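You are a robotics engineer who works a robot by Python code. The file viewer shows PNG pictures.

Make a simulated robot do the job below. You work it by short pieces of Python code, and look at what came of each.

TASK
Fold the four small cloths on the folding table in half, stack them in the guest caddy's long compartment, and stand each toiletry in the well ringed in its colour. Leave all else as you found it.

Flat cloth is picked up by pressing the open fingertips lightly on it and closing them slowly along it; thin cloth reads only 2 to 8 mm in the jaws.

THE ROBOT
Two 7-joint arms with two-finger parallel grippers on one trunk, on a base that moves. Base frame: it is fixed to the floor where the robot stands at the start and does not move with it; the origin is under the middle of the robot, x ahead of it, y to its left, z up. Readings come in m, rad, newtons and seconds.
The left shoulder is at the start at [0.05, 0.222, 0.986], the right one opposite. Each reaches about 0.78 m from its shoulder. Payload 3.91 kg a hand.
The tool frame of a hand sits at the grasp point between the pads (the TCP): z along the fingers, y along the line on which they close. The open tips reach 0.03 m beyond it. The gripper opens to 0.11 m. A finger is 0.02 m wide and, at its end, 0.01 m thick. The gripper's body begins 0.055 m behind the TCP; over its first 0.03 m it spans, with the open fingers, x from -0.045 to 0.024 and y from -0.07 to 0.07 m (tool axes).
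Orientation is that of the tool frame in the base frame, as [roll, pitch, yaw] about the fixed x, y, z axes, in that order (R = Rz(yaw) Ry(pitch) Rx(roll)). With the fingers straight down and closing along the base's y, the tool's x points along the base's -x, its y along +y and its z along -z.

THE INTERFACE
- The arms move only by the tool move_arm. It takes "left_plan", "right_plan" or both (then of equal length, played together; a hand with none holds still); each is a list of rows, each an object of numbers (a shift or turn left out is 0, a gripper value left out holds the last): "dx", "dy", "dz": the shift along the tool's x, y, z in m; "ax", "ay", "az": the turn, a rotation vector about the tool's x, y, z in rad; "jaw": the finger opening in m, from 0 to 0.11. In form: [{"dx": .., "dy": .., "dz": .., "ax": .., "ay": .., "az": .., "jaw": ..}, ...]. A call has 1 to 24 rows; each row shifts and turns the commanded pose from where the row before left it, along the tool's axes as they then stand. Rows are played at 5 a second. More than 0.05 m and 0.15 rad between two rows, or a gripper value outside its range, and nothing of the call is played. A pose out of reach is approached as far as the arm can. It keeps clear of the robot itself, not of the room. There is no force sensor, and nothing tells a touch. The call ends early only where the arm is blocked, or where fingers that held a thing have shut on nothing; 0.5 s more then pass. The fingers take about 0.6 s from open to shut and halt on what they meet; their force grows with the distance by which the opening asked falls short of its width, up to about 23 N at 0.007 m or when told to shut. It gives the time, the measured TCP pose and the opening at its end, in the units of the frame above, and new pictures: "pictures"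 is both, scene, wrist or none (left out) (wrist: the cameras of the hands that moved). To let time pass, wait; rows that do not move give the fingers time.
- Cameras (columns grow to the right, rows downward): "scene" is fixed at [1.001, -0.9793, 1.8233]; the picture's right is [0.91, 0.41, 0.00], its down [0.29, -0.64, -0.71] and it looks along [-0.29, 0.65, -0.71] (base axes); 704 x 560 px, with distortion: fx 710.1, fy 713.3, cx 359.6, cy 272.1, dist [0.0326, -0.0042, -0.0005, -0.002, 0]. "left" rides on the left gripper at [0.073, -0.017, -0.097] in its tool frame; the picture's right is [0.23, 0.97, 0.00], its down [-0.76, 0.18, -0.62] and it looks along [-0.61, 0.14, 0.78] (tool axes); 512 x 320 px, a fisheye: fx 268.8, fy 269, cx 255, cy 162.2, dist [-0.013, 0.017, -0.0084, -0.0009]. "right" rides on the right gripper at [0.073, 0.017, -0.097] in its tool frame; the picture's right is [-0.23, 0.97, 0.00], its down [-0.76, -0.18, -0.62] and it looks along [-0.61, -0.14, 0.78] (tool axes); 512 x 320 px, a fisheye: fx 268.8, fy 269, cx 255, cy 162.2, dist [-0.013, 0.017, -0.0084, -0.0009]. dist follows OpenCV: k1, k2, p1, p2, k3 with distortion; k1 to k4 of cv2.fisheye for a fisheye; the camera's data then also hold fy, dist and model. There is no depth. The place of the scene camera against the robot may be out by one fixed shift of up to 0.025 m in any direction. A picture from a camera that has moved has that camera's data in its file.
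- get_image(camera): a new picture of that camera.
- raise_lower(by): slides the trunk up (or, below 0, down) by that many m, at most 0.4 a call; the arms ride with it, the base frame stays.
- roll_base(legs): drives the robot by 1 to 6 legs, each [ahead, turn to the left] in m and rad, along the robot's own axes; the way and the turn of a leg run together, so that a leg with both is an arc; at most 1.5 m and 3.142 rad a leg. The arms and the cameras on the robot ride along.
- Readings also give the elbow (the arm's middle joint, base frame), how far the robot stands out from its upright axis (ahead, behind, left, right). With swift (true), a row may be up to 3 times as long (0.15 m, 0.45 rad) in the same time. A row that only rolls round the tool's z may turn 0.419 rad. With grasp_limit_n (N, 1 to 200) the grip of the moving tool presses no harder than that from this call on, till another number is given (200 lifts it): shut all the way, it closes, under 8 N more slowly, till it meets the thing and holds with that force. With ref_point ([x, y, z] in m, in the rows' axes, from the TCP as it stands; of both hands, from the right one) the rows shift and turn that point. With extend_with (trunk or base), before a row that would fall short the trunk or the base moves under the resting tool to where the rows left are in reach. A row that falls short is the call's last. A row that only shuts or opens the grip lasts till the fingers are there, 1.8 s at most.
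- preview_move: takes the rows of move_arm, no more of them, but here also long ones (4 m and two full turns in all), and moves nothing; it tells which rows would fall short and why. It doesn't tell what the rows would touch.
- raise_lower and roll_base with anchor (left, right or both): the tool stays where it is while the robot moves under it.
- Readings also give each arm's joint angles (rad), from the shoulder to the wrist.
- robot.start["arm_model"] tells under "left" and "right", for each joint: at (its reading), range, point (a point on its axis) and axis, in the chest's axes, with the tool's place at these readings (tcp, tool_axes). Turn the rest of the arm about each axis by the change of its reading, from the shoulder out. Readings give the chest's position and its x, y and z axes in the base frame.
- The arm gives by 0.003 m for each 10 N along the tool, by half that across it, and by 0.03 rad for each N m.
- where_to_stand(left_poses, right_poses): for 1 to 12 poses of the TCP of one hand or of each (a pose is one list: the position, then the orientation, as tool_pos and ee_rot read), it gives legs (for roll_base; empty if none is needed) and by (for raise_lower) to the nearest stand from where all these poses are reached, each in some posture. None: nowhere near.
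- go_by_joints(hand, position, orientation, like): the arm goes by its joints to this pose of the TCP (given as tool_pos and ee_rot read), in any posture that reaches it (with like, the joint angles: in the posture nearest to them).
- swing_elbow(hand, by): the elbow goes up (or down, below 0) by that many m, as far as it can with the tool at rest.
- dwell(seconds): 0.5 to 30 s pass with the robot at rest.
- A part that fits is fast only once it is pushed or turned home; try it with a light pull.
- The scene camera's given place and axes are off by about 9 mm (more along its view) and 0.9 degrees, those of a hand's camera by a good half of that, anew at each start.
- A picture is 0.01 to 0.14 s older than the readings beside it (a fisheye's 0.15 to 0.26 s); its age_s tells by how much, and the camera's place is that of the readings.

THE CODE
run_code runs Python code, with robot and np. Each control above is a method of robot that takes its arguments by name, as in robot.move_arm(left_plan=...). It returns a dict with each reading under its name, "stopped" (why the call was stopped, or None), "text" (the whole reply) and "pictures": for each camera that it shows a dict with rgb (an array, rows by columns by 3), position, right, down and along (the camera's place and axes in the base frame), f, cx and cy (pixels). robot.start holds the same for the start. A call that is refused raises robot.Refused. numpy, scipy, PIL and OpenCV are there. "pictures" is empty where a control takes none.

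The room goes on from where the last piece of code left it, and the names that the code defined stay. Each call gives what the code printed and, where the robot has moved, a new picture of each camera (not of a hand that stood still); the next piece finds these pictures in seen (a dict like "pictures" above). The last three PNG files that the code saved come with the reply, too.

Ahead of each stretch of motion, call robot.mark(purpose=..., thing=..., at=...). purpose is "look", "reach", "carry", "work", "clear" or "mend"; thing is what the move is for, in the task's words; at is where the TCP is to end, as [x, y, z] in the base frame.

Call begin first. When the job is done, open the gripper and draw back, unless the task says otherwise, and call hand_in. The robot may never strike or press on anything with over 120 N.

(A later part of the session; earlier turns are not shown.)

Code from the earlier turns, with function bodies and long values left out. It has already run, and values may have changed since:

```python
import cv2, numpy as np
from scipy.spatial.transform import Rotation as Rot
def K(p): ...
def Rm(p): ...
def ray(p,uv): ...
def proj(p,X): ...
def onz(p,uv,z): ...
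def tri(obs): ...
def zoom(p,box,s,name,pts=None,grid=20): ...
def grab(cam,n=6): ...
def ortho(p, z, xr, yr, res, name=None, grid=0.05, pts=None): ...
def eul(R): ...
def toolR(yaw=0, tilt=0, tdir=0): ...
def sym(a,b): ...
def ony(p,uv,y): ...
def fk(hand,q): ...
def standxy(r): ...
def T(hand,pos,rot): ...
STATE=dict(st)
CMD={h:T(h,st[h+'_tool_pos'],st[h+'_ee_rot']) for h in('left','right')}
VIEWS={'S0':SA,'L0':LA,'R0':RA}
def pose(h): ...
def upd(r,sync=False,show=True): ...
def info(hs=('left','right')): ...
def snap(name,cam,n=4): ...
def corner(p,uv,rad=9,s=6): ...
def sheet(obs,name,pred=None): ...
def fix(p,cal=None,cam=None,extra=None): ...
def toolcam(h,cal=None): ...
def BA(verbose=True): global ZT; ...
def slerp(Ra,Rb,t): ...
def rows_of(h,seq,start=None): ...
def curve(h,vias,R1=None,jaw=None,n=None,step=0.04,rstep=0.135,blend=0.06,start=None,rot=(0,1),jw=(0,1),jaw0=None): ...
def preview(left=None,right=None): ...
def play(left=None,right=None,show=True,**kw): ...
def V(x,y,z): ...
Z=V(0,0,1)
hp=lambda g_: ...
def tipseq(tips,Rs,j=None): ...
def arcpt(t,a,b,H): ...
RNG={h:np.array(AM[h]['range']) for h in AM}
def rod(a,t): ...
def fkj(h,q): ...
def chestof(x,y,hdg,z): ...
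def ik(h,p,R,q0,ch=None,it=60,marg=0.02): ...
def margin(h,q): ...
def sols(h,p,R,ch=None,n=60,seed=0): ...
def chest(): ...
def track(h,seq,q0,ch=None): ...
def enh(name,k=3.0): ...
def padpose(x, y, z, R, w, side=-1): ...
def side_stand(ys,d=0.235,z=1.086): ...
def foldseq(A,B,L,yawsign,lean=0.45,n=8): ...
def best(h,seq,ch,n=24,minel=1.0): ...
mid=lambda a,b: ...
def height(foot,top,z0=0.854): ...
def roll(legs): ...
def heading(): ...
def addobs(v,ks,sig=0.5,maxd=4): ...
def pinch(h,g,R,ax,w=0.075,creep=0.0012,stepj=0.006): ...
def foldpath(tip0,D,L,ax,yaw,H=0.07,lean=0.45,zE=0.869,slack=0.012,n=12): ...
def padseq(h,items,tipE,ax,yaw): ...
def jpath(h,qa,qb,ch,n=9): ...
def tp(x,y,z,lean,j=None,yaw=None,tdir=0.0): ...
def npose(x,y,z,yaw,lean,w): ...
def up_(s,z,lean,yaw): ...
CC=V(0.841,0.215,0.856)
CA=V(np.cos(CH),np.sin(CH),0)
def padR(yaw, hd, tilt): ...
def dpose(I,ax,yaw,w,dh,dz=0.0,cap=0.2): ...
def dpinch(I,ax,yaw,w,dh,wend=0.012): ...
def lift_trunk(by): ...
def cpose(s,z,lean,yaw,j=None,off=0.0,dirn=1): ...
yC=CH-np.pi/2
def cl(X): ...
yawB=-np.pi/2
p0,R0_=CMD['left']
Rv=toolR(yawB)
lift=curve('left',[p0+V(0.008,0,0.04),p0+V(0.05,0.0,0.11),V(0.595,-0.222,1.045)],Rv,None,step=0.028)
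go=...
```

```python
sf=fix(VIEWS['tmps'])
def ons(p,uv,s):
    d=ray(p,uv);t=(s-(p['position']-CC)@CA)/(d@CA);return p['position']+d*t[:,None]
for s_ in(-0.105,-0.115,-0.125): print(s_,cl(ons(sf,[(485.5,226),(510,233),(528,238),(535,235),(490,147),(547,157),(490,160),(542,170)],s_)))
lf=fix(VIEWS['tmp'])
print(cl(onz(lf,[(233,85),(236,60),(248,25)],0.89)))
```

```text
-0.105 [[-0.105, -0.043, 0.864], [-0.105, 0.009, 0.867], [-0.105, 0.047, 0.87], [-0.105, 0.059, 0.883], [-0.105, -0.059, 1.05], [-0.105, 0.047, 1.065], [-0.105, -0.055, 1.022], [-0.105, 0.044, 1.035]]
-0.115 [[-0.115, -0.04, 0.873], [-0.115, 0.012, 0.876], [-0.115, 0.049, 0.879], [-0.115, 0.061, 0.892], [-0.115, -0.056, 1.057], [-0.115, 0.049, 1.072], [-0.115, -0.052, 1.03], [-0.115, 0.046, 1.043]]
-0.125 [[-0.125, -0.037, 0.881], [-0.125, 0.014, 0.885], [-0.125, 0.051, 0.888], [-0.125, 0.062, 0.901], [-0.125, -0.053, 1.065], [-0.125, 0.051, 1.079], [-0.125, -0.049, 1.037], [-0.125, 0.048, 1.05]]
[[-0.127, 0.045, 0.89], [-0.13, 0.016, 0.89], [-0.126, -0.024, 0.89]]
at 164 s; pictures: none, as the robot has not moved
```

```python
def laypath(s0,zf,ell,offs=(0,0),lean=0.4,hend=0.016,yaw=None,n=9):
    yaw=yC if yaw is None else yaw
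    out=[]
    for t in np.linspace(0,1,n+1):
        u=1-(1-t)**1.35
        h=ell-0.003-(ell-0.003-hend)*u
        d=(ell-h)+0.014*np.sin(np.pi*min(1,u*1.0))**0.6*(1-0.3*u)+0.008*u+0.010*(1-u)**4
        out.append(cpose(s0+d,zf+h,lean*u,yaw,None,off=offs[0]+(offs[1]-offs[0])*u))
    return out
lay=laypath(-0.112,0.864,0.164,offs=(-0.006,0.0))
for l in lay: print(cl(l[0]+l[1][:,2]*0.03))
tipE=lay[-1][0]+lay[-1][1][:,2]*0.03
zt=tipE[2]
rel=padseq('left',[(-.006,zt,.3,.022),(-.009,zt,.18,.045),(-.011,zt,.06,.068),(-.012,zt,0,.085)],tipE,-CA,yC)
for l in rel: print(cl(l[0]+l[1][:,2]*0.03+l[1][:,1]*l[2]/2),l[2])
preview(left=lay+rel)
```

```text
[[-0.099, -0.006, 1.025]]
[[-0.073, -0.005, 1.004]]
[[-0.051, -0.004, 0.983]]
[[-0.031, -0.003, 0.964]]
[[-0.013, -0.003, 0.946]]
[[0.003, -0.002, 0.929]]
[[0.018, -0.001, 0.913]]
[[0.03, -0.001, 0.899]]
[[0.039, -0.0, 0.887]]
[[0.044, -0.0, 0.88]]
[[0.059, -0.0, 0.873]] 0.022
[[0.079, 0.0, 0.872]] 0.045
[[0.101, -0.0, 0.876]] 0.068
[[0.117, 0.0, 0.88]] 0.085
preview: every row is in reach
at 165 s; pictures: scene
```

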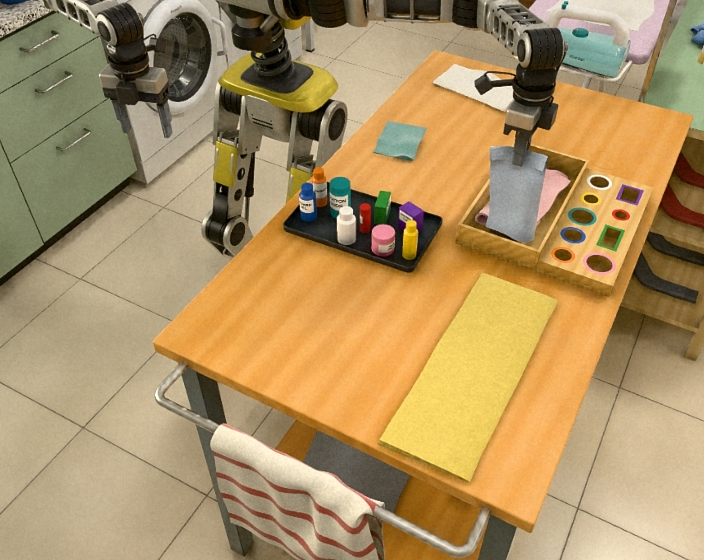

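```python
robot.mark(purpose='carry',thing='folded blue cloth onto the stack',at=lay[-1][0].tolist())
play(left=lay)
zoom(snap('tmp','left',2),(0,0,512,320),2,'a.png')
zoom(snap('tmps','scene',3),(440,110,620,270),5,'b.png')
```

```text
t 167.4 stopped None base [0.1467, 0.3554, -1.644] chest [0.1461, 0.3522, 1.1886]
  left [0.8448 0.2704 0.9057] err mm [-0.6 -0.1 -1.9] rot [ 0.002 -0.003  0.007] gap 0.0061 q [1.778, 2.395, -1.874, 1.234, 1.859, -1.21, 0.342] elb [0.595, 0.467, 1.14]
at 167 s; pictures: scene, left, a.png, b.png
```

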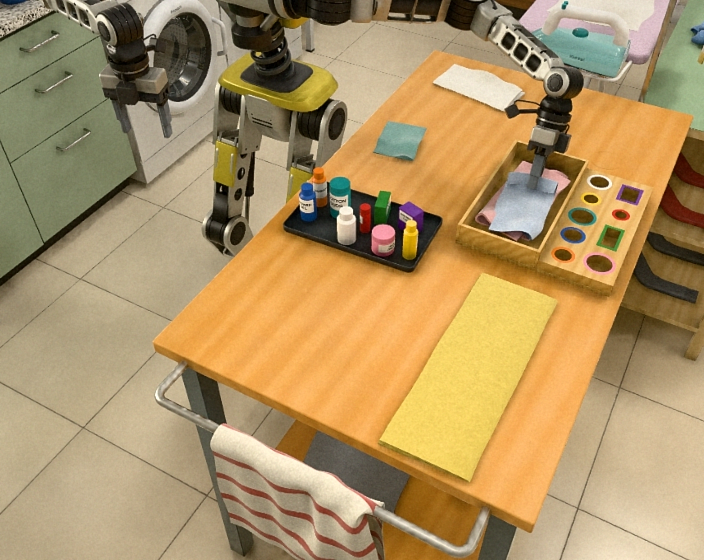

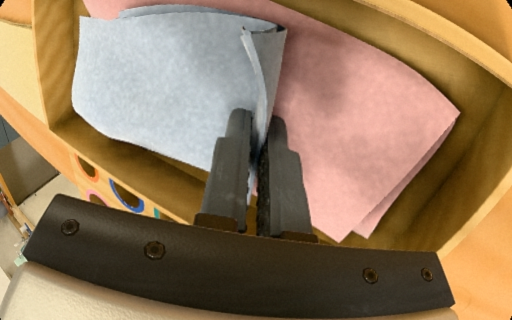

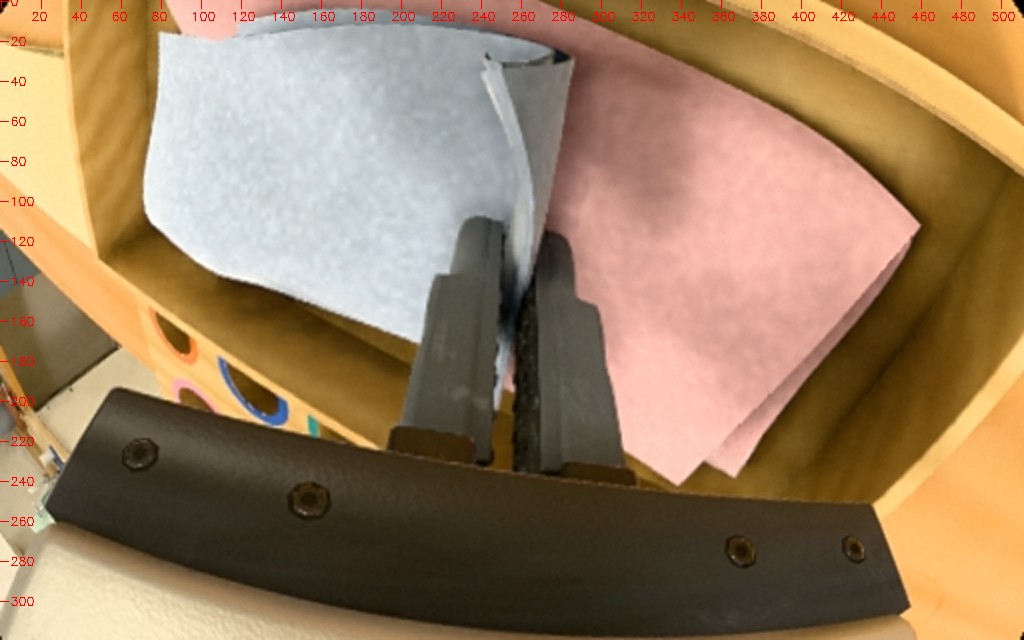

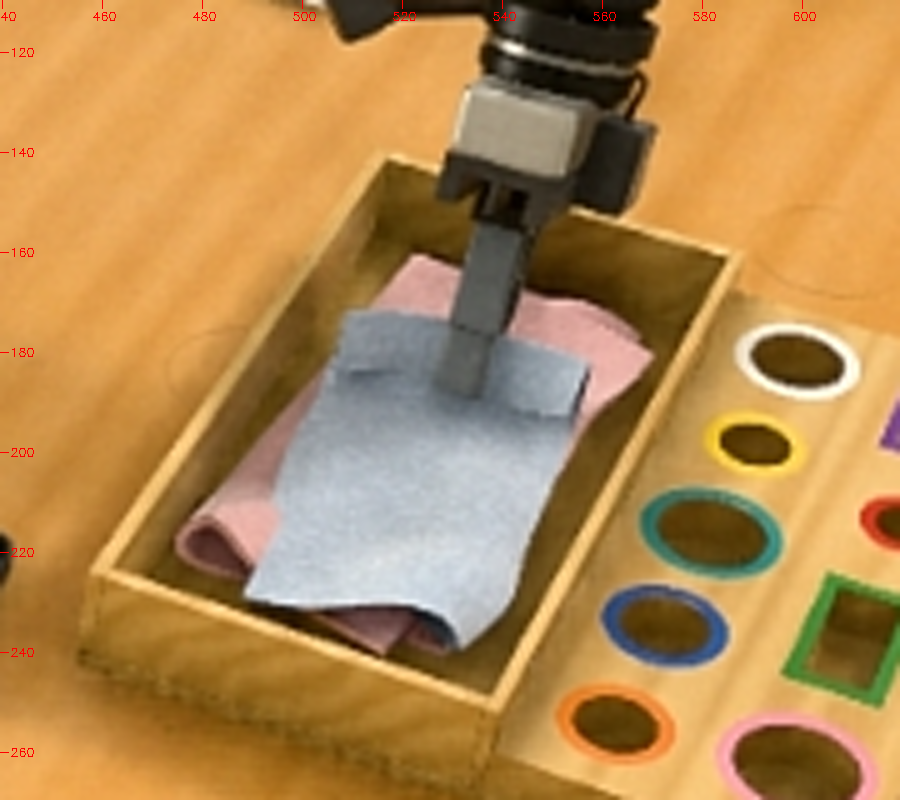

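```python
robot.mark(purpose='clear',thing='blue cloth',at=rel[-1][0].tolist())
play(left=rel+[rel[-1]])
zoom(snap('tmp','left',2),(0,0,512,320),2,'a.png')
zoom(snap('tmps','scene',3),(440,110,620,270),5,'b.png')
```

```text
t 168.8 stopped None base [0.1467, 0.3554, -1.644] chest [0.1461, 0.3522, 1.1886]
  left [0.8464 0.289  0.9084] err mm [-0.4 -0.3 -1.6] rot [ 0.001 -0.002  0.007] gap 0.0847 q [1.545, 2.265, -1.888, 1.299, 1.679, -1.25, 0.592] elb [0.6181, 0.442, 1.187]
at 169 s; pictures: scene, left, a.png, b.png
```

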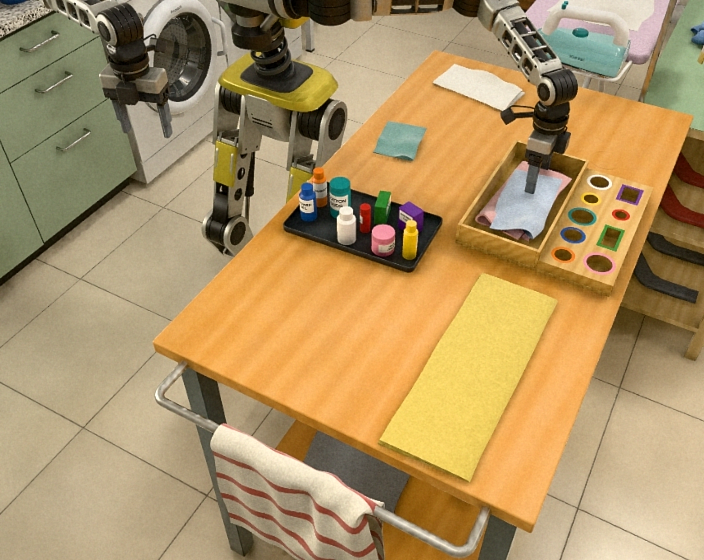

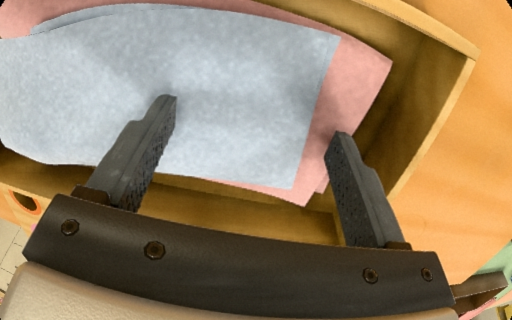

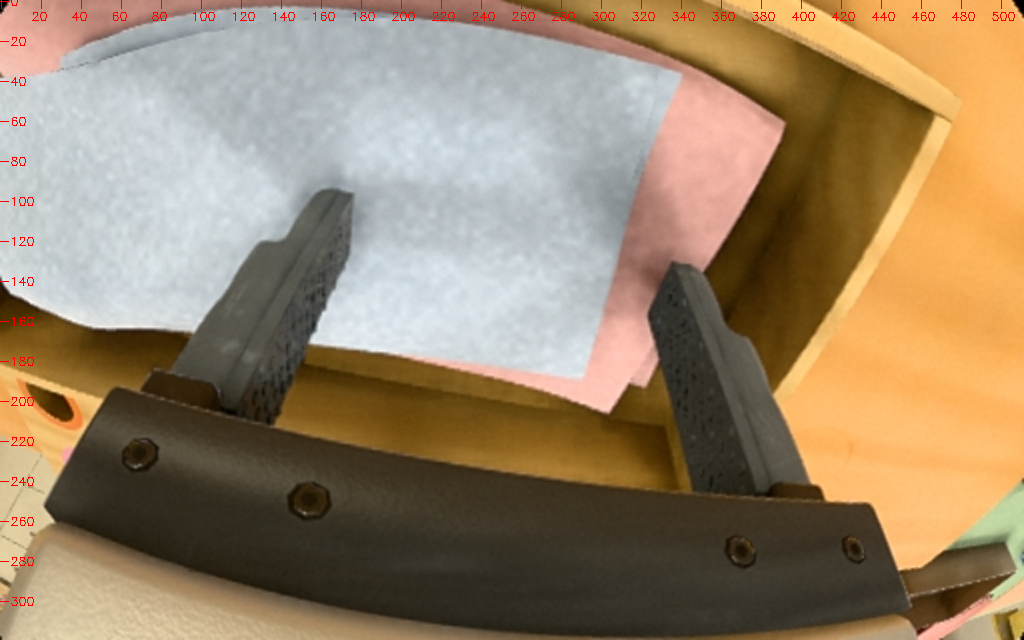

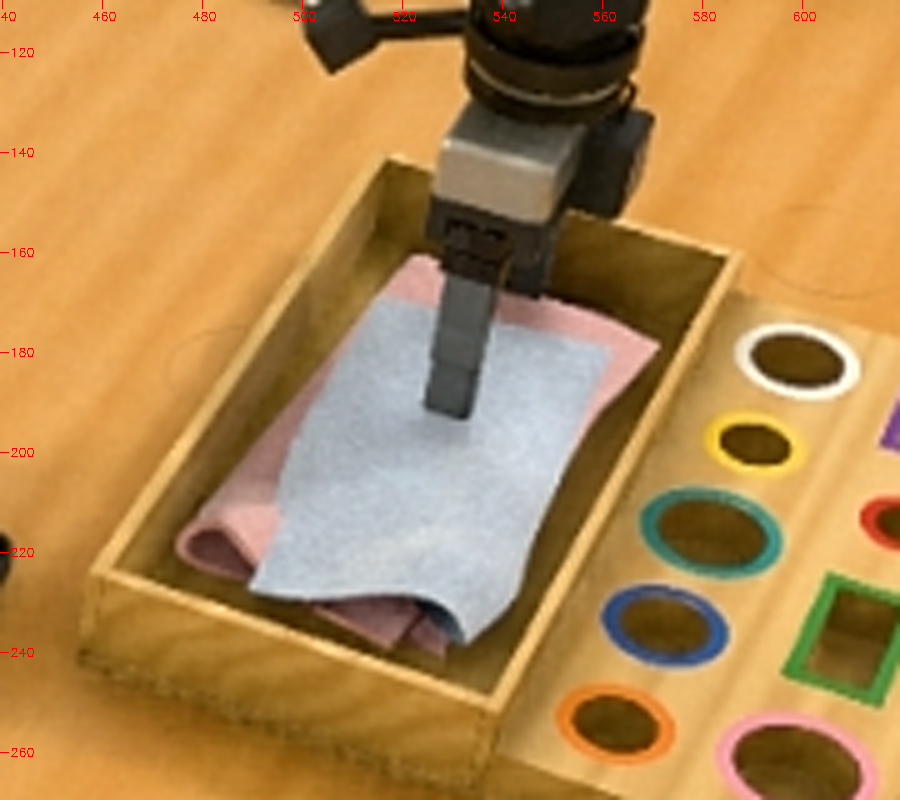

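```python
sf=fix(snap('S8','scene',8))
ortho(sf,0.857,(0.42,0.80),(0.50,0.80),0.0005,'a.png',grid=0.02)
ortho(sf,0.853,(0.40,0.64),(0.22,0.46),0.0004,'b.png',grid=0.02)
ortho(sf,0.867,(0.72,0.96),(0.02,0.42),0.0005,'c.png',grid=0.02)
```

```text
at 169 s; pictures: a.png, b.png, c.png
```

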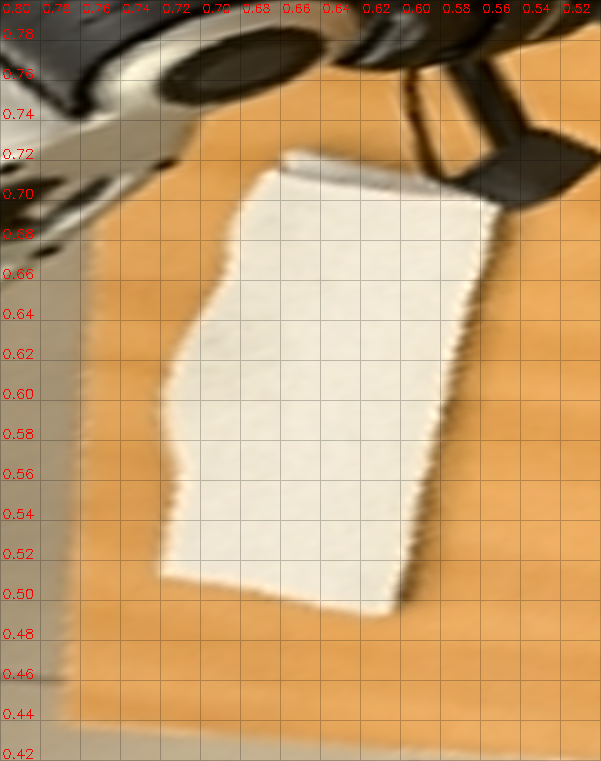

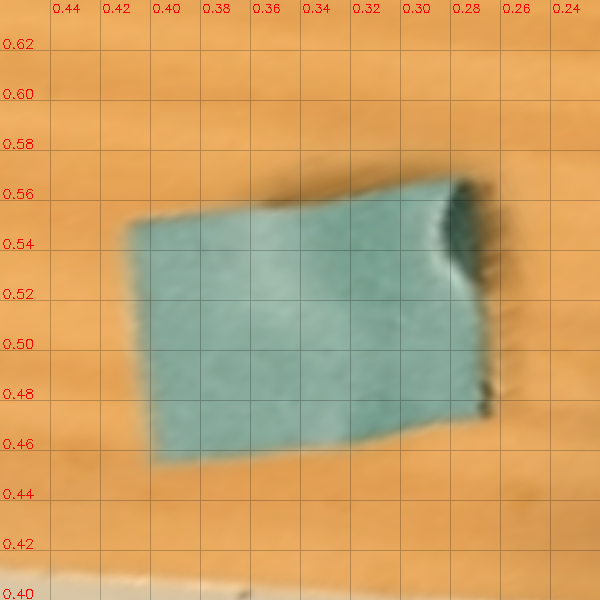

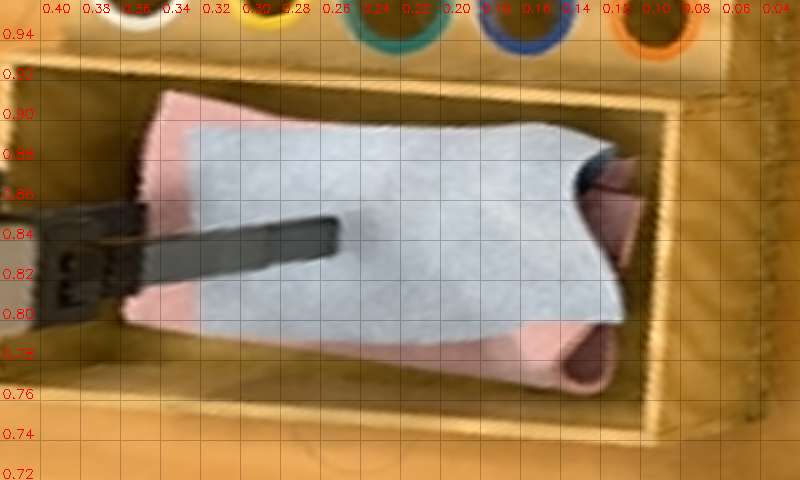

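```python
def laypath(s0,zf,ell,offs=(0,0),lean=0.4,hend=0.016,yaw=None,n=9,dirn=1):
    yaw=yC if yaw is None else yaw
    out=[]
    for t in np.linspace(0,1,n+1):
        u=1-(1-t)**1.35
        h=ell-0.003-(ell-0.003-hend)*u
        d=(ell-h)+0.014*abs(np.sin(np.pi*min(1,u*1.0)))**0.6*(1-0.3*u)+0.008*u+0.010*(1-u)**4
        out.append(cpose(s0+d,zf+h,lean*u,yaw,None,off=offs[0]+(offs[1]-offs[0])*u,dirn=dirn))
    return out
def hv(a): return V(np.cos(a),np.sin(a),0)
def transfer(start,endm,hd,yaw,W,dh,ell,yawL,dirn,s0,zf,lean=0.4):
    ax=hv(hd);I=endm+ax*(0.005-W);I[2]=0.855
    hov=dpose(I,ax,yaw,W,dh,0.05);dn=dpose(I,ax,yaw,W,dh,0);pe=dpose(I,ax,yaw,0.014,dh)
    a=curve('left',[hov[0]+Z*0.04,hov[0]],hov[1],start=start)
    top=pe[0]-ax*ell*0.7;top[2]=0.88+ell+0.02
    b=curve('left',[pe[0]+Z*0.04-ax*0.01,top],toolR(yaw),start=pe[:2])
    c0=cpose(s0,0.915+ell,0,yawL,dirn=dirn)
    c=curve('left',[top*V(1,1,0)+Z*c0[0][2]+(c0[0]-top)*V(.2,.2,0),c0[0]],c0[1],start=b[-1][:2])
    lay=laypath(s0,zf,ell,lean=lean,yaw=yawL,dirn=dirn)
    tipE=lay[-1][0]+lay[-1][1][:,2]*0.03;zt=tipE[2]
    rel=padseq('left',[(-.006,zt,lean*.75,.022),(-.009,zt,.18,.045),(-.011,zt,.06,.068),(-.012,zt,0,.085)],tipE,-CA*dirn,yawL)
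    return [a+[dn,pe],b,c,lay,rel]
c0,C0=chest();q0=np.array(STATE['left_joint angles'])
up=curve('left',[CMD['left'][0]+Z*0.09])
qup=track('left',up,q0)[-1][0]
def report(parts,q,ch):
    s=''
    for P in parts:
        tr=track('left',P,q,ch);q=tr[-1][0]
        m=np.array([margin('left',t[0]) for t in tr]).min(0)
        s+=' | e%.3f m%.2f(q%d) el%.2f'%(max(t[1] for t in tr),m.min(),m.argmin()+1,min(t[2][2] for t in tr))
    return s,q
farm=V(0.712,0.612,0);nearm=V(0.501,0.663,0);hW=np.radians(-13)
for hdg in(-50,-58,-65,-72,-80):
    ch=chestof(0.146,0.3535,np.radians(hdg),1.187)
    st=(ch[0]+ch[1]@C0.T@(up[-1][0]-c0),ch[1]@C0.T@up[-1][1])
    print(hdg,st[0].round(3))
    for nm,(e_,hd,yw,yl,dn) in dict(A=(farm,hW,hW+np.pi/2,yC,1),B=(farm,hW,hW-np.pi/2,yC,-1),C=(nearm,hW+np.pi,hW+np.pi/2,yC,-1),D=(nearm,hW+np.pi,hW-np.pi/2,yC,1)).items():
        parts=transfer(st,e_.copy(),hd,yw,0.07,0.006,0.16,yl,dn,-0.115,0.87)
        print('  ',nm,report(parts,qup,ch)[0])
```

```text
-50 [0.69  0.8   0.998]
   A  | e0.000 m0.24(q2) el1.21 | e0.027 m0.02(q2) el1.13 | e0.023 m0.02(q2) el1.14 | e0.010 m0.30(q6) el1.13 | e0.000 m0.53(q6) el1.13
   B  | e0.000 m0.24(q2) el1.19 | e0.027 m0.02(q2) el1.13 | e0.003 m0.02(q2) el1.15 | e0.025 m0.20(q6) el1.14 | e0.017 m0.21(q4) el1.14
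   C  | e0.015 m0.02(q2) el1.22 | e0.006 m0.02(q2) el1.32 | e0.000 m0.16(q2) el1.23 | e0.098 m0.02(q1) el1.28 | e0.087 m0.02(q1) el1.28
   D  | e0.017 m0.02(q2) el1.22 | e0.006 m0.02(q2) el1.32 | e0.051 m0.02(q1) el1.28 | e0.045 m0.02(q1) el1.25 | e0.007 m0.02(q1) el1.26
-58 [0.747 0.72  0.998]
   A  | e0.000 m0.16(q2) el1.21 | e0.094 m0.02(q2) el1.23 | e0.107 m0.02(q2) el1.17 | e0.000 m0.25(q6) el1.15 | e0.000 m0.56(q6) el1.14
   B  | e0.000 m0.16(q2) el1.18 | e0.094 m0.02(q2) el1.20 | e0.103 m0.02(q2) el1.17 | e0.000 m0.19(q6) el1.13 | e0.000 m0.34(q6) el1.12
   C  | e0.027 m0.02(q2) el1.22 | e0.037 m0.02(q2) el1.21 | e0.000 m0.03(q6) el1.18 | e0.000 m0.17(q6) el1.13 | e0.000 m0.32(q6) el1.12
   D  | e0.027 m0.02(q2) el1.22 | e0.037 m0.02(q2) el1.21 | e0.000 m0.02(q6) el1.18 | e0.000 m0.21(q6) el1.14 | e0.000 m0.52(q6) el1.13
-65 [0.787 0.644 0.998]
   A  | e0.000 m0.02(q2) el1.22 | e0.099 m0.02(q2) el1.24 | e0.119 m0.02(q2) el1.17 | e0.000 m0.20(q6) el1.16 | e0.000 m0.65(q6) el1.17
   B  | e0.000 m0.02(q2) el1.21 | e0.099 m0.02(q2) el1.24 | e0.108 m0.02(q2) el1.19 | e0.000 m0.22(q6) el1.13 | e0.000 m0.31(q6) el1.13
   C  | e0.041 m0.02(q2) el1.22 | e0.046 m0.02(q2) el1.37 | e0.053 m0.02(q2) el1.19 | e0.000 m0.12(q6) el1.11 | e0.000 m0.22(q6) el1.10
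   D  | e0.041 m0.02(q2) el1.22 | e0.046 m0.02(q2) el1.37 | e0.058 m0.02(q2) el1.18 | e0.000 m0.16(q6) el1.15 | e0.000 m0.63(q6) el1.16
-72 [0.817 0.563 0.998]
   A  | e0.000 m0.02(q2) el1.22 | e0.106 m0.02(q2) el1.33 | e0.124 m0.02(q2) el1.18 | e0.000 m0.19(q6) el1.18 | e0.000 m0.78(q6) el1.20
   B  | e0.000 m0.02(q2) el1.21 | e0.106 m0.02(q2) el1.32 | e0.114 m0.02(q2) el1.18 | e0.000 m0.28(q6) el1.14 | e0.000 m0.38(q6) el1.15
   C  | e0.058 m0.02(q2) el1.22 | e0.055 m0.02(q2) el1.36 | e0.059 m0.02(q2) el1.26 | e0.000 m0.16(q6) el1.11 | e0.000 m0.22(q6) el1.11
   D  | e0.058 m0.02(q2) el1.22 | e0.055 m0.02(q2) el1.36 | e0.069 m0.02(q2) el1.18 | e0.000 m0.16(q6) el1.17 | e0.000 m0.74(q5) el1.20
-80 [0.84  0.468 0.998]
   A  | e0.000 m0.02(q2) el1.22 | e0.116 m0.02(q2) el1.34 | e0.129 m0.02(q2) el1.18 | e0.000 m0.22(q6) el1.19 | e0.000 m0.62(q2) el1.21
   B  | e0.000 m0.02(q2) el1.21 | e0.116 m0.02(q2) el1.34 | e0.121 m0.02(q2) el1.30 | e0.000 m0.24(q6) el1.13 | e0.000 m0.35(q6) el1.14
   C  | e0.079 m0.02(q2) el1.22 | e0.070 m0.02(q2) el1.35 | e0.068 m0.02(q2) el1.30 | e0.000 m0.23(q6) el1.13 | e0.000 m0.34(q6) el1.14
   D  | e0.078 m0.02(q2) el1.22 | e0.070 m0.02(q2) el1.35 | e0.076 m0.02(q2) el1.18 | e0.000 m0.20(q6) el1.18 | e0.000 m0.63(q2) el1.22
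at 169 s; pictures: none, as the robot has not moved
```

```python
def transfer(start,endm,hd,yaw,W,dh,ell,yawL,dirn,s0,zf,lean=0.4,back=0.0,side=V(0,0,0)):
    ax=hv(hd);I=endm+ax*(0.005-W);I[2]=0.855
    hov=dpose(I,ax,yaw,W,dh,0.05);dn=dpose(I,ax,yaw,W,dh,0);pe=dpose(I,ax,yaw,0.014,dh)
    a=curve('left',[hov[0]+Z*0.04,hov[0]],hov[1],start=start)
    top=pe[0]-ax*back+side;top[2]=0.88+ell+0.02
    b=curve('left',[pe[0]+Z*0.04-ax*0.002,top],toolR(yaw),start=pe[:2])
    c0=cpose(s0,0.91+ell,0,yawL,dirn=dirn)
    c=curve('left',[top*V(1,1,0)+Z*c0[0][2]+(c0[0]-top)*V(.2,.2,0),c0[0]],c0[1],start=b[-1][:2])
    lay=laypath(s0,zf,ell,lean=lean,yaw=yawL,dirn=dirn)
    tipE=lay[-1][0]+lay[-1][1][:,2]*0.03;zt=tipE[2]
    rel=padseq('left',[(-.006,zt,lean*.75,.022),(-.009,zt,.18,.045),(-.011,zt,.06,.068),(-.012,zt,0,.085)],tipE,-CA*dirn,yawL)
    return [a+[dn,pe],b,c,lay,rel]
hT=np.radians(-84)
for hdg in(-52,-56,-60,-64):
    ch=chestof(0.146,0.3535,np.radians(hdg),1.187)
    st=(ch[0]+ch[1]@C0.T@(up[-1][0]-c0),ch[1]@C0.T@up[-1][1])
    print(hdg,st[0].round(3))
    for nm,(e_,hd,yw,yl,dn) in dict(A=(farm,hW,hW+np.pi/2,yC,1),B=(farm,hW,hW-np.pi/2,yC,-1)).items():
        parts=transfer(st,e_.copy(),hd,yw,0.07,0.006,0.16,yl,dn,-0.115,0.87,back=-0.02)
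        s,q=report(parts,qup,ch);print('  ',nm,s)
        e=parts[-1][-1];u=curve('left',[e[0]+Z*0.08],start=e[:2]);q=track('left',u,q,ch)[-1][0]
        for n2,(e2,hd2,yw2,dn2) in dict(tm=(V(0.52,0.268,0),hT,hT+np.pi/2,1),tp=(V(0.505,0.405,0),hT+np.pi,hT+np.pi/2,-1)).items():
            p2=transfer(u[-1][:2],e2,hd2,yw2,0.06,0.0025,0.085,yC,dn2,-0.07,0.88,back=0.02)
            print('      ',n2,report(p2,q,ch)[0])
```

```text
-52 [0.705 0.78  0.998]
   A  | e0.000 m0.24(q2) el1.21 | e0.000 m0.22(q2) el1.22 | e0.016 m0.02(q6) el1.17 | e0.056 m0.02(q4) el1.14 | e0.054 m0.02(q4) el1.14
       tm  | e0.294 m0.02(q4) el1.07 | e0.329 m0.02(q4) el1.10 | e0.308 m0.02(q4) el1.16 | e0.053 m0.02(q4) el1.14 | e0.051 m0.02(q4) el1.15
       tp  | e0.349 m0.02(q4) el1.06 | e0.338 m0.02(q4) el1.09 | e0.316 m0.02(q4) el1.15 | e0.052 m0.02(q4) el1.14 | e0.000 m0.35(q6) el1.13
   B  | e0.000 m0.23(q2) el1.19 | e0.000 m0.25(q2) el1.20 | e0.000 m0.02(q6) el1.18 | e0.022 m0.04(q4) el1.13 | e0.014 m0.04(q4) el1.12
       tm  | e0.000 m0.08(q4) el1.09 | e0.020 m0.02(q4) el1.11 | e0.000 m0.02(q6) el1.10 | e0.000 m0.25(q6) el1.08 | e0.000 m0.34(q6) el1.08
       tp  | e0.042 m0.02(q4) el1.12 | e0.031 m0.02(q4) el1.32 | e0.007 m0.02(q4) el1.29 | e0.067 m0.02(q1) el1.27 | e0.057 m0.02(q1) el1.28
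-56 [0.734 0.74  0.998]
   A  | e0.000 m0.20(q2) el1.21 | e0.000 m0.11(q2) el1.22 | e0.002 m0.02(q6) el1.18 | e0.000 m0.23(q6) el1.13 | e0.000 m0.50(q6) el1.13
       tm  | e0.000 m0.02(q4) el1.13 | e0.032 m0.02(q4) el1.15 | e0.011 m0.02(q4) el1.10 | e0.000 m0.21(q6) el1.08 | e0.000 m0.33(q6) el1.09
       tp  | e0.051 m0.02(q4) el1.15 | e0.041 m0.02(q2) el1.37 | e0.018 m0.02(q2) el1.31 | e0.049 m0.02(q1) el1.27 | e0.040 m0.02(q1) el1.27
   B  | e0.000 m0.20(q2) el1.19 | e0.000 m0.13(q2) el1.20 | e0.000 m0.02(q6) el1.18 | e0.013 m0.12(q4) el1.13 | e0.000 m0.30(q4) el1.11
       tm  | e0.000 m0.03(q4) el1.12 | e0.032 m0.02(q4) el1.15 | e0.011 m0.02(q1) el1.21 | e0.002 m0.02(q1) el1.24 | e0.000 m0.07(q1) el1.25
       tp  | e0.052 m0.02(q4) el1.13 | e0.041 m0.02(q2) el1.37 | e0.018 m0.02(q2) el1.31 | e0.049 m0.02(q1) el1.27 | e0.040 m0.02(q1) el1.27
-60 [0.759 0.698 0.998]
   A  | e0.000 m0.12(q2) el1.21 | e0.000 m0.02(q2) el1.22 | e0.000 m0.02(q6) el1.18 | e0.000 m0.19(q6) el1.14 | e0.000 m0.54(q6) el1.14
       tm  | e0.011 m0.02(q4) el1.15 | e0.042 m0.02(q4) el1.17 | e0.021 m0.02(q4) el1.27 | e0.000 m0.03(q1) el1.21 | e0.000 m0.07(q1) el1.22
       tp  | e0.058 m0.02(q4) el1.17 | e0.050 m0.02(q2) el1.37 | e0.028 m0.02(q2) el1.31 | e0.034 m0.02(q1) el1.27 | e0.025 m0.02(q1) el1.27
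   B  | e0.000 m0.11(q2) el1.18 | e0.000 m0.02(q2) el1.20 | e0.000 m0.02(q6) el1.18 | e0.000 m0.15(q6) el1.12 | e0.000 m0.28(q6) el1.11
       tm  | e0.010 m0.02(q4) el1.13 | e0.042 m0.02(q4) el1.17 | e0.021 m0.02(q4) el1.27 | e0.000 m0.03(q1) el1.21 | e0.000 m0.07(q1) el1.22
       tp  | e0.059 m0.02(q4) el1.13 | e0.050 m0.02(q2) el1.37 | e0.028 m0.02(q2) el1.31 | e0.034 m0.02(q1) el1.27 | e0.025 m0.02(q1) el1.27
-64 [0.782 0.655 0.998]
   A  | e0.000 m0.03(q2) el1.20 | e0.034 m0.02(q2) el1.22 | e0.039 m0.02(q2) el1.18 | e0.000 m0.16(q6) el1.15 | e0.000 m0.61(q6) el1.16
       tm  | e0.022 m0.02(q4) el1.18 | e0.051 m0.02(q4) el1.24 | e0.031 m0.02(q4) el1.28 | e0.000 m0.14(q1) el1.21 | e0.000 m0.25(q1) el1.22
       tp  | e0.064 m0.02(q4) el1.19 | e0.085 m0.02(q2) el1.37 | e0.094 m0.02(q2) el1.34 | e0.140 m0.02(q1) el1.27 | e0.120 m0.02(q1) el1.27
   B  | e0.000 m0.02(q2) el1.18 | e0.034 m0.02(q2) el1.20 | e0.037 m0.02(q2) el1.18 | e0.000 m0.07(q6) el1.10 | e0.000 m0.19(q6) el1.09
       tm  | e0.021 m0.02(q4) el1.10 | e0.051 m0.02(q4) el1.29 | e0.031 m0.02(q4) el1.28 | e0.000 m0.15(q1) el1.21 | e0.000 m0.25(q1) el1.22
       tp  | e0.065 m0.02(q4) el1.10 | e0.085 m0.02(q2) el1.37 | e0.094 m0.02(q2) el1.34 | e0.140 m0.02(q1) el1.27 | e0.120 m0.02(q1) el1.27
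at 169 s; pictures: none, as the robot has not moved
```

```python
for hdg in(-53,-55,-57):
    ch=chestof(0.146,0.3535,np.radians(hdg),1.187)
    st=(ch[0]+ch[1]@C0.T@(up[-1][0]-c0),ch[1]@C0.T@up[-1][1])
    print(hdg,st[0].round(3))
    for nm,(e_,hd,yw,yl,dn,ln) in dict(A=(farm,hW,hW+np.pi/2,yC,1,.4),B=(farm,hW,hW-np.pi/2,yC,-1,.28)).items():
        parts=transfer(st,e_.copy(),hd,yw,0.07,0.006,0.16,yl,dn,-0.115,0.87,back=-0.03,lean=ln)
        s,q=report(parts,qup,ch);print('  ',nm,s,q.round(2))
        e=parts[-1][-1];u=curve('left',[e[0]+Z*0.08],start=e[:2]);q=track('left',u,q,ch)[-1][0]
        for n2,(e2,hd2,yw2,dn2) in dict(tm=(V(0.52,0.268,0),hT,hT+np.pi/2,1)).items():
            p2=transfer(u[-1][:2],e2,hd2,yw2,0.06,0.0025,0.085,yC,dn2,-0.06,0.88,back=0.0,side=V(0.05,-0.03,0))
            s,q2=report(p2,q,ch);print('      ',n2,s,q2.round(2))
print(RNG['left'])
```

```text
-53 [0.713 0.771 0.998]
   A  | e0.000 m0.23(q2) el1.21 | e0.000 m0.23(q2) el1.22 | e0.016 m0.02(q4) el1.17 | e0.058 m0.02(q4) el1.14 | e0.056 m0.02(q4) el1.14 [ 1.37  0.62 -0.88  0.05  0.99 -1.53  0.27]
       tm  | e0.297 m0.02(q4) el1.07 | e0.293 m0.02(q4) el1.09 | e0.251 m0.02(q4) el1.19 | e0.057 m0.02(q4) el1.15 | e0.055 m0.02(q4) el1.15 [ 1.38  0.57 -0.27  0.05  0.37 -1.55  0.29]
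   B  | e0.000 m0.23(q2) el1.19 | e0.000 m0.25(q2) el1.20 | e0.000 m0.02(q6) el1.18 | e0.002 m0.10(q4) el1.13 | e0.000 m0.28(q4) el1.12 [ 1.27  0.61 -1.05  0.57  1.15 -1.55  0.74]
       tm  | e0.000 m0.07(q4) el1.10 | e0.000 m0.08(q4) el1.12 | e0.000 m0.12(q6) el1.13 | e0.000 m0.27(q6) el1.10 | e0.000 m0.40(q6) el1.10 [ 1.05  1.   -0.91  1.03  1.23 -1.61  0.78]
-55 [0.727 0.751 0.998]
   A  | e0.000 m0.21(q2) el1.21 | e0.000 m0.17(q2) el1.22 | e0.007 m0.02(q4) el1.17 | e0.062 m0.02(q4) el1.14 | e0.060 m0.02(q4) el1.14 [ 1.36  0.66 -0.85  0.05  0.98 -1.53  0.26]
       tm  | e0.303 m0.02(q4) el1.07 | e0.299 m0.02(q4) el1.09 | e0.257 m0.02(q4) el1.19 | e0.061 m0.02(q4) el1.15 | e0.059 m0.02(q4) el1.15 [ 1.38  0.62 -0.52  0.05  0.63 -1.55  0.29]
   B  | e0.000 m0.21(q2) el1.19 | e0.000 m0.19(q2) el1.20 | e0.000 m0.02(q6) el1.18 | e0.000 m0.13(q6) el1.13 | e0.000 m0.36(q6) el1.12 [ 1.23  0.69 -1.02  0.66  1.15 -1.56  0.78]
       tm  | e0.000 m0.04(q4) el1.12 | e0.000 m0.06(q4) el1.14 | e0.000 m0.12(q6) el1.13 | e0.000 m0.26(q6) el1.11 | e0.000 m0.40(q6) el1.11 [ 1.    1.06 -0.87  1.07  1.25 -1.61  0.79]
-57 [0.74  0.73  0.998]
   A  | e0.000 m0.18(q2) el1.21 | e0.000 m0.12(q2) el1.22 | e0.000 m0.02(q6) el1.18 | e0.000 m0.22(q6) el1.13 | e0.000 m0.51(q6) el1.13 [ 1.    1.21 -1.02  1.13  1.39 -1.5   0.79]
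       tm  | e0.002 m0.02(q4) el1.13 | e0.000 m0.03(q4) el1.15 | e0.000 m0.17(q6) el1.14 | e0.000 m0.27(q6) el1.12 | e0.000 m0.44(q6) el1.12 [ 1.    1.14 -0.93  1.11  1.32 -1.57  0.81]
   B  | e0.000 m0.18(q2) el1.18 | e0.000 m0.14(q2) el1.20 | e0.000 m0.02(q6) el1.18 | e0.000 m0.15(q6) el1.12 | e0.000 m0.34(q6) el1.11 [ 1.2   0.77 -1.01  0.74  1.17 -1.57  0.81]
       tm  | e0.001 m0.02(q4) el1.13 | e0.000 m0.03(q4) el1.15 | e0.000 m0.13(q6) el1.13 | e0.000 m0.25(q6) el1.11 | e0.000 m0.41(q6) el1.11 [ 0.95  1.12 -0.84  1.11  1.27 -1.59  0.8 ]
[[-1.1519  2.9671]
 [-0.4014  2.5656]
 [-2.5656  2.5656]
 [ 0.0349  2.5133]
 [-2.8623  2.8623]
 [-2.0071  2.0071]
 [-3.002   3.002 ]]
at 169 s; pictures: none, as the robot has not moved
```

```python
dH=np.radians(-55.5)-heading()
axW=hv(hW);yawW=hW-np.pi/2;W=0.07;dh=0.006
I=farm+axW*(0.005-W);I[2]=0.855
hov=dpose(I,axW,yawW,W,dh,0.05)
Rz=Rot.from_euler('z',-dH).as_matrix();bc=V(0.1467,0.3554,0)
pre=bc+Rz@(hov[0]+V(0.0,-0.03,0.10)-bc)
seq=curve('left',[CMD['left'][0]+Z*0.085,pre],toolR(np.radians(-100)),0.07,rot=(0.15,1),rstep=0.145)
print(dH,pre,len(seq))
tr=track('left',seq,STATE['left_joint angles']);print(max(t[1] for t in tr),tr[-1][0].round(2),[s[0].round(3).tolist() for s in seq[:4]])
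robot.mark(purpose='clear',thing='blue cloth',at=pre.tolist())
play(left=seq)
robot.mark(purpose='reach',thing='folded white cloth',at=hov[0].tolist())
r=roll([(0,dH)]);print(r['text'][:300],np.degrees(heading()))
```

```text
0.6805211582990994 [0.7116 0.1977 1.0321] 14
3.2651392906372863e-06 [ 1.4   2.37 -1.42  1.96  1.7  -1.55 -0.5 ] [[0.847, 0.289, 0.924], [0.847, 0.289, 0.939], [0.846, 0.289, 0.955], [0.842, 0.286, 0.972]]
t 172.1 stopped None base [0.1467, 0.3554, -1.644] chest [0.1461, 0.3523, 1.1853]
  left [0.711  0.1976 1.0309] err mm [-0.6 -0.1 -1.2] rot [-0.001 -0.006  0.007] gap 0.0695 q [1.388, 2.377, -1.414, 1.963, 1.698, -1.545, -0.494] elb [0.599, 0.464, 1.225]
t 174.6 stopped None base [0.1496, 0.3523, -0.955] chest [0.1461, 0.3527, 1.1853]
  left [0.6802 0.5936 1.0308] err mm [-0.1 -0.5 -1.3] rot [ 0.002 -0.007  0.011] gap 0.0695 q [1.386, 2.377, -1.414, 1.963, 1.698, -1.541, -0.49] elb [0.424, 0.728, 1.225]
  right [0.4134 0.0162 1.0506] err mm [ 0.7 -0.1  0.4] rot [-0.001 -0.002  0.001] gap 0.0749 q [1.745, 0.164, -1.609, 1.501, -1.396, 1.569, -2.119] elb [0.138, -0.072, 1.236]
time: 174.6
left_tool_pos: [0.6802, 0.5936, 1.0308]
left_ee_rot: [3.135, 0.002, 2.098]
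left_finger_gap: 0.0695
left_joint angles: [1.386, 2.377, -1.414, 1.963, 1.698, -1.541, -0.49]
left_elbow: [0.424, 0.728, 1.225]
right_tool_pos: [0.4134, 0.0162, 1.0506]
right_ee_rot: [3.136, 0.002, 2.496]
right_f -54.885938248286934
at 175 s; pictures: scene, right, left
```

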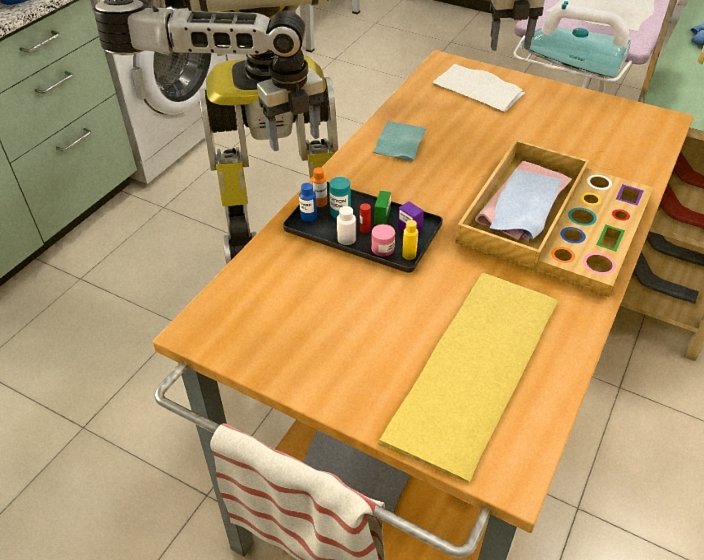

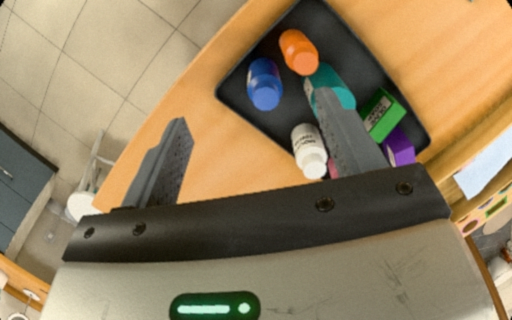

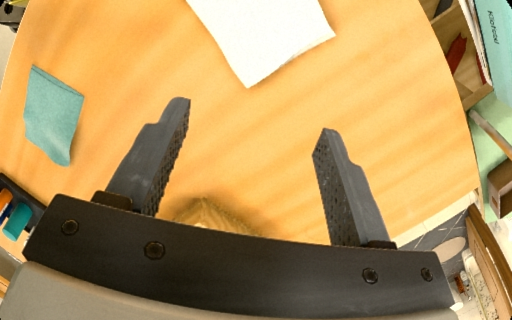

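```python
snap('R6','right',4);snap('S9','scene',8)
seq=curve('left',[hov[0]+Z*0.03,hov[0]],hov[1],0.07,rot=(0,0.85))
tr=track('left',seq,STATE['left_joint angles']);print(len(seq),max(t[1] for t in tr),tr[-1][0].round(2))
play(left=seq+[seq[-1]])
l=snap('L14','left',4)
ortho(fix(l),0.857,(0.50,0.80),(0.50,0.76),0.0004,'b.png',grid=0.02)
```

```text
7 1.1652457685874255e-06 [ 1.46  2.3  -1.76  1.82  1.6  -1.36 -1.33]
t 176.5 stopped None base [0.1496, 0.3523, -0.955] chest [0.1461, 0.3527, 1.1832]
  left [0.6853 0.6182 0.9307] err mm [ 0.3 -0.  -1.4] rot [ 0.006 -0.006  0.012] gap 0.0695 q [1.436, 2.295, -1.754, 1.827, 1.6, -1.349, -1.307] elb [0.445, 0.724, 1.204]
at 177 s; pictures: scene, left, b.png
```

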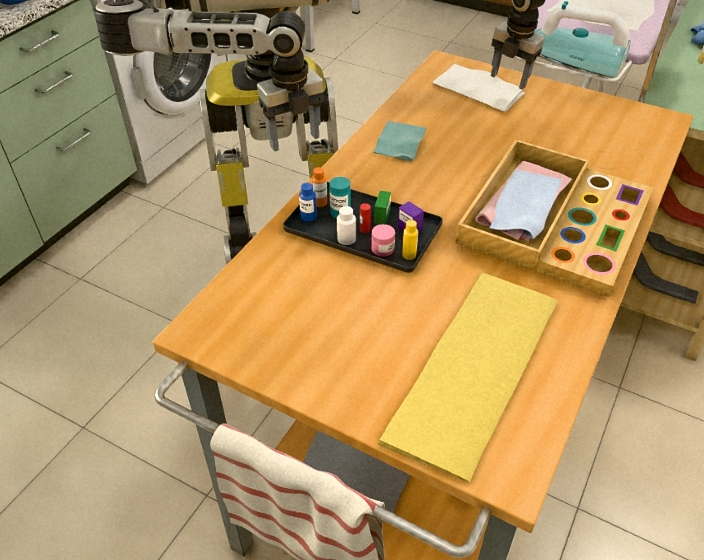

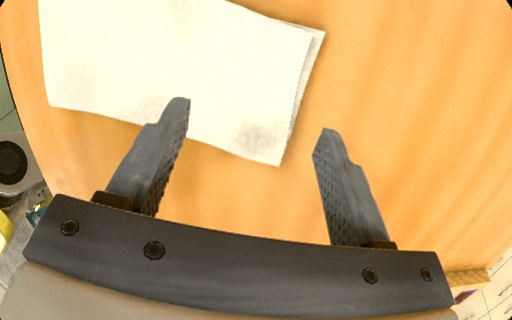

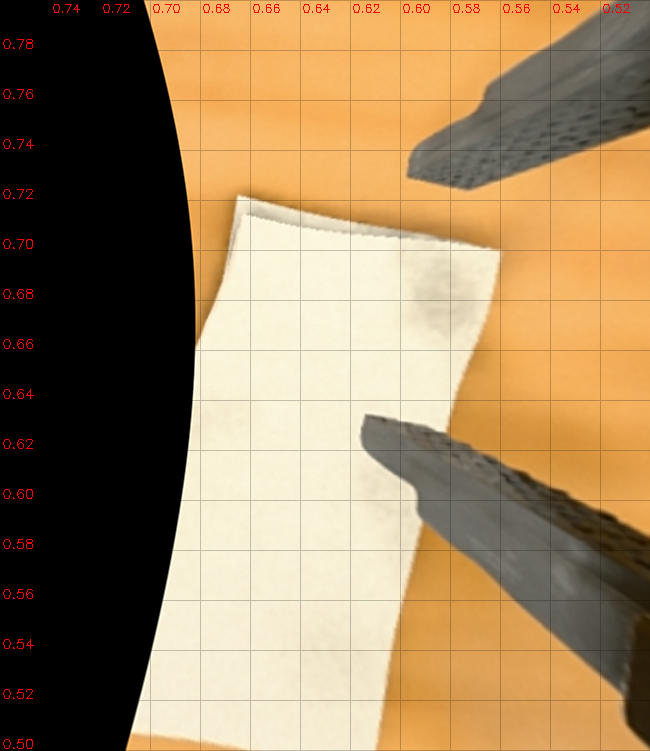

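```python
endm=V(0.711,0.613,0);I=endm+axW*(0.005-W);I[2]=0.855
seq=[dpose(I,axW,yawW,W,dh,dz) for dz in (.022,.008,.002,0)]
robot.mark(purpose='reach',thing='folded white cloth',at=seq[-1][0].tolist())
play(left=seq)
print(CMD['left'][0])
```

```text
t 177.6 stopped None base [0.1496, 0.3523, -0.955] chest [0.1455, 0.3524, 1.1856]
  left [0.6845 0.6193 0.8832] err mm [0.5 0.1 1.1] rot [ 0.009 -0.002  0.012] gap 0.0695 q [1.499, 2.244, -1.936, 1.773, 1.545, -1.227, -1.304] elb [0.458, 0.72, 1.191]
[0.684  0.6192 0.8821]
at 178 s; pictures: scene, left
```

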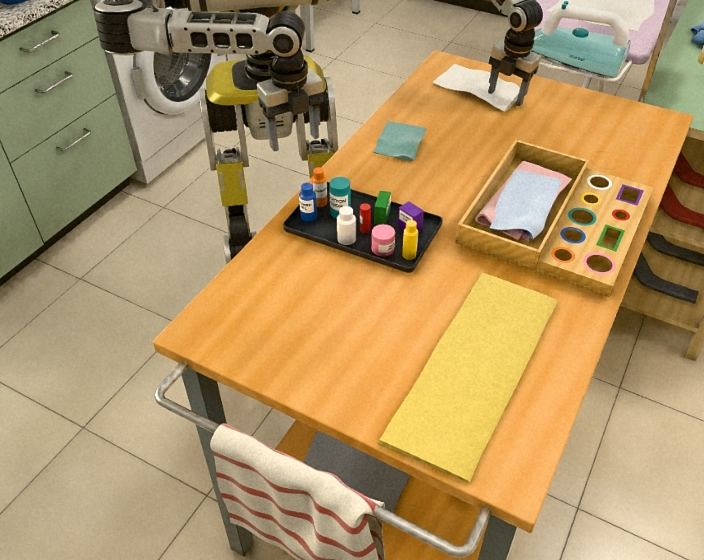

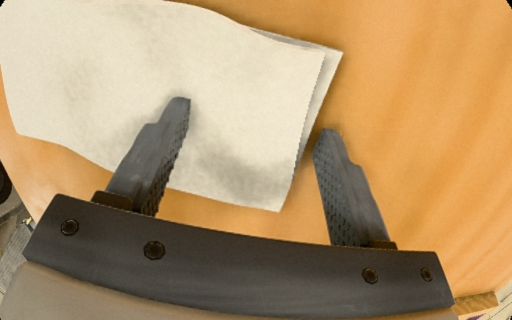

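```python
seq=dpinch(I,axW,yawW,W,dh,wend=0.016)
robot.mark(purpose='work',thing='folded white cloth: pinch its end',at=seq[-1][0].tolist())
play(left=seq)
zoom(snap('tmp','left',3),(0,0,512,320),2,'a.png')
zoom(snap('tmps','scene',3),(410,10,570,130),6,'b.png')
```

```text
t 179.9 stopped None base [0.1496, 0.3523, -0.955] chest [0.1458, 0.3523, 1.1854]
  left [0.6616 0.6237 0.8839] err mm [ 1.4 -1.   0.9] rot [-0.001 -0.012  0.009] gap 0.0167 q [1.459, 2.241, -1.934, 1.78, 1.597, -1.299, -1.318] elb [0.459, 0.72, 1.197]
at 180 s; pictures: scene, left, a.png, b.png
```

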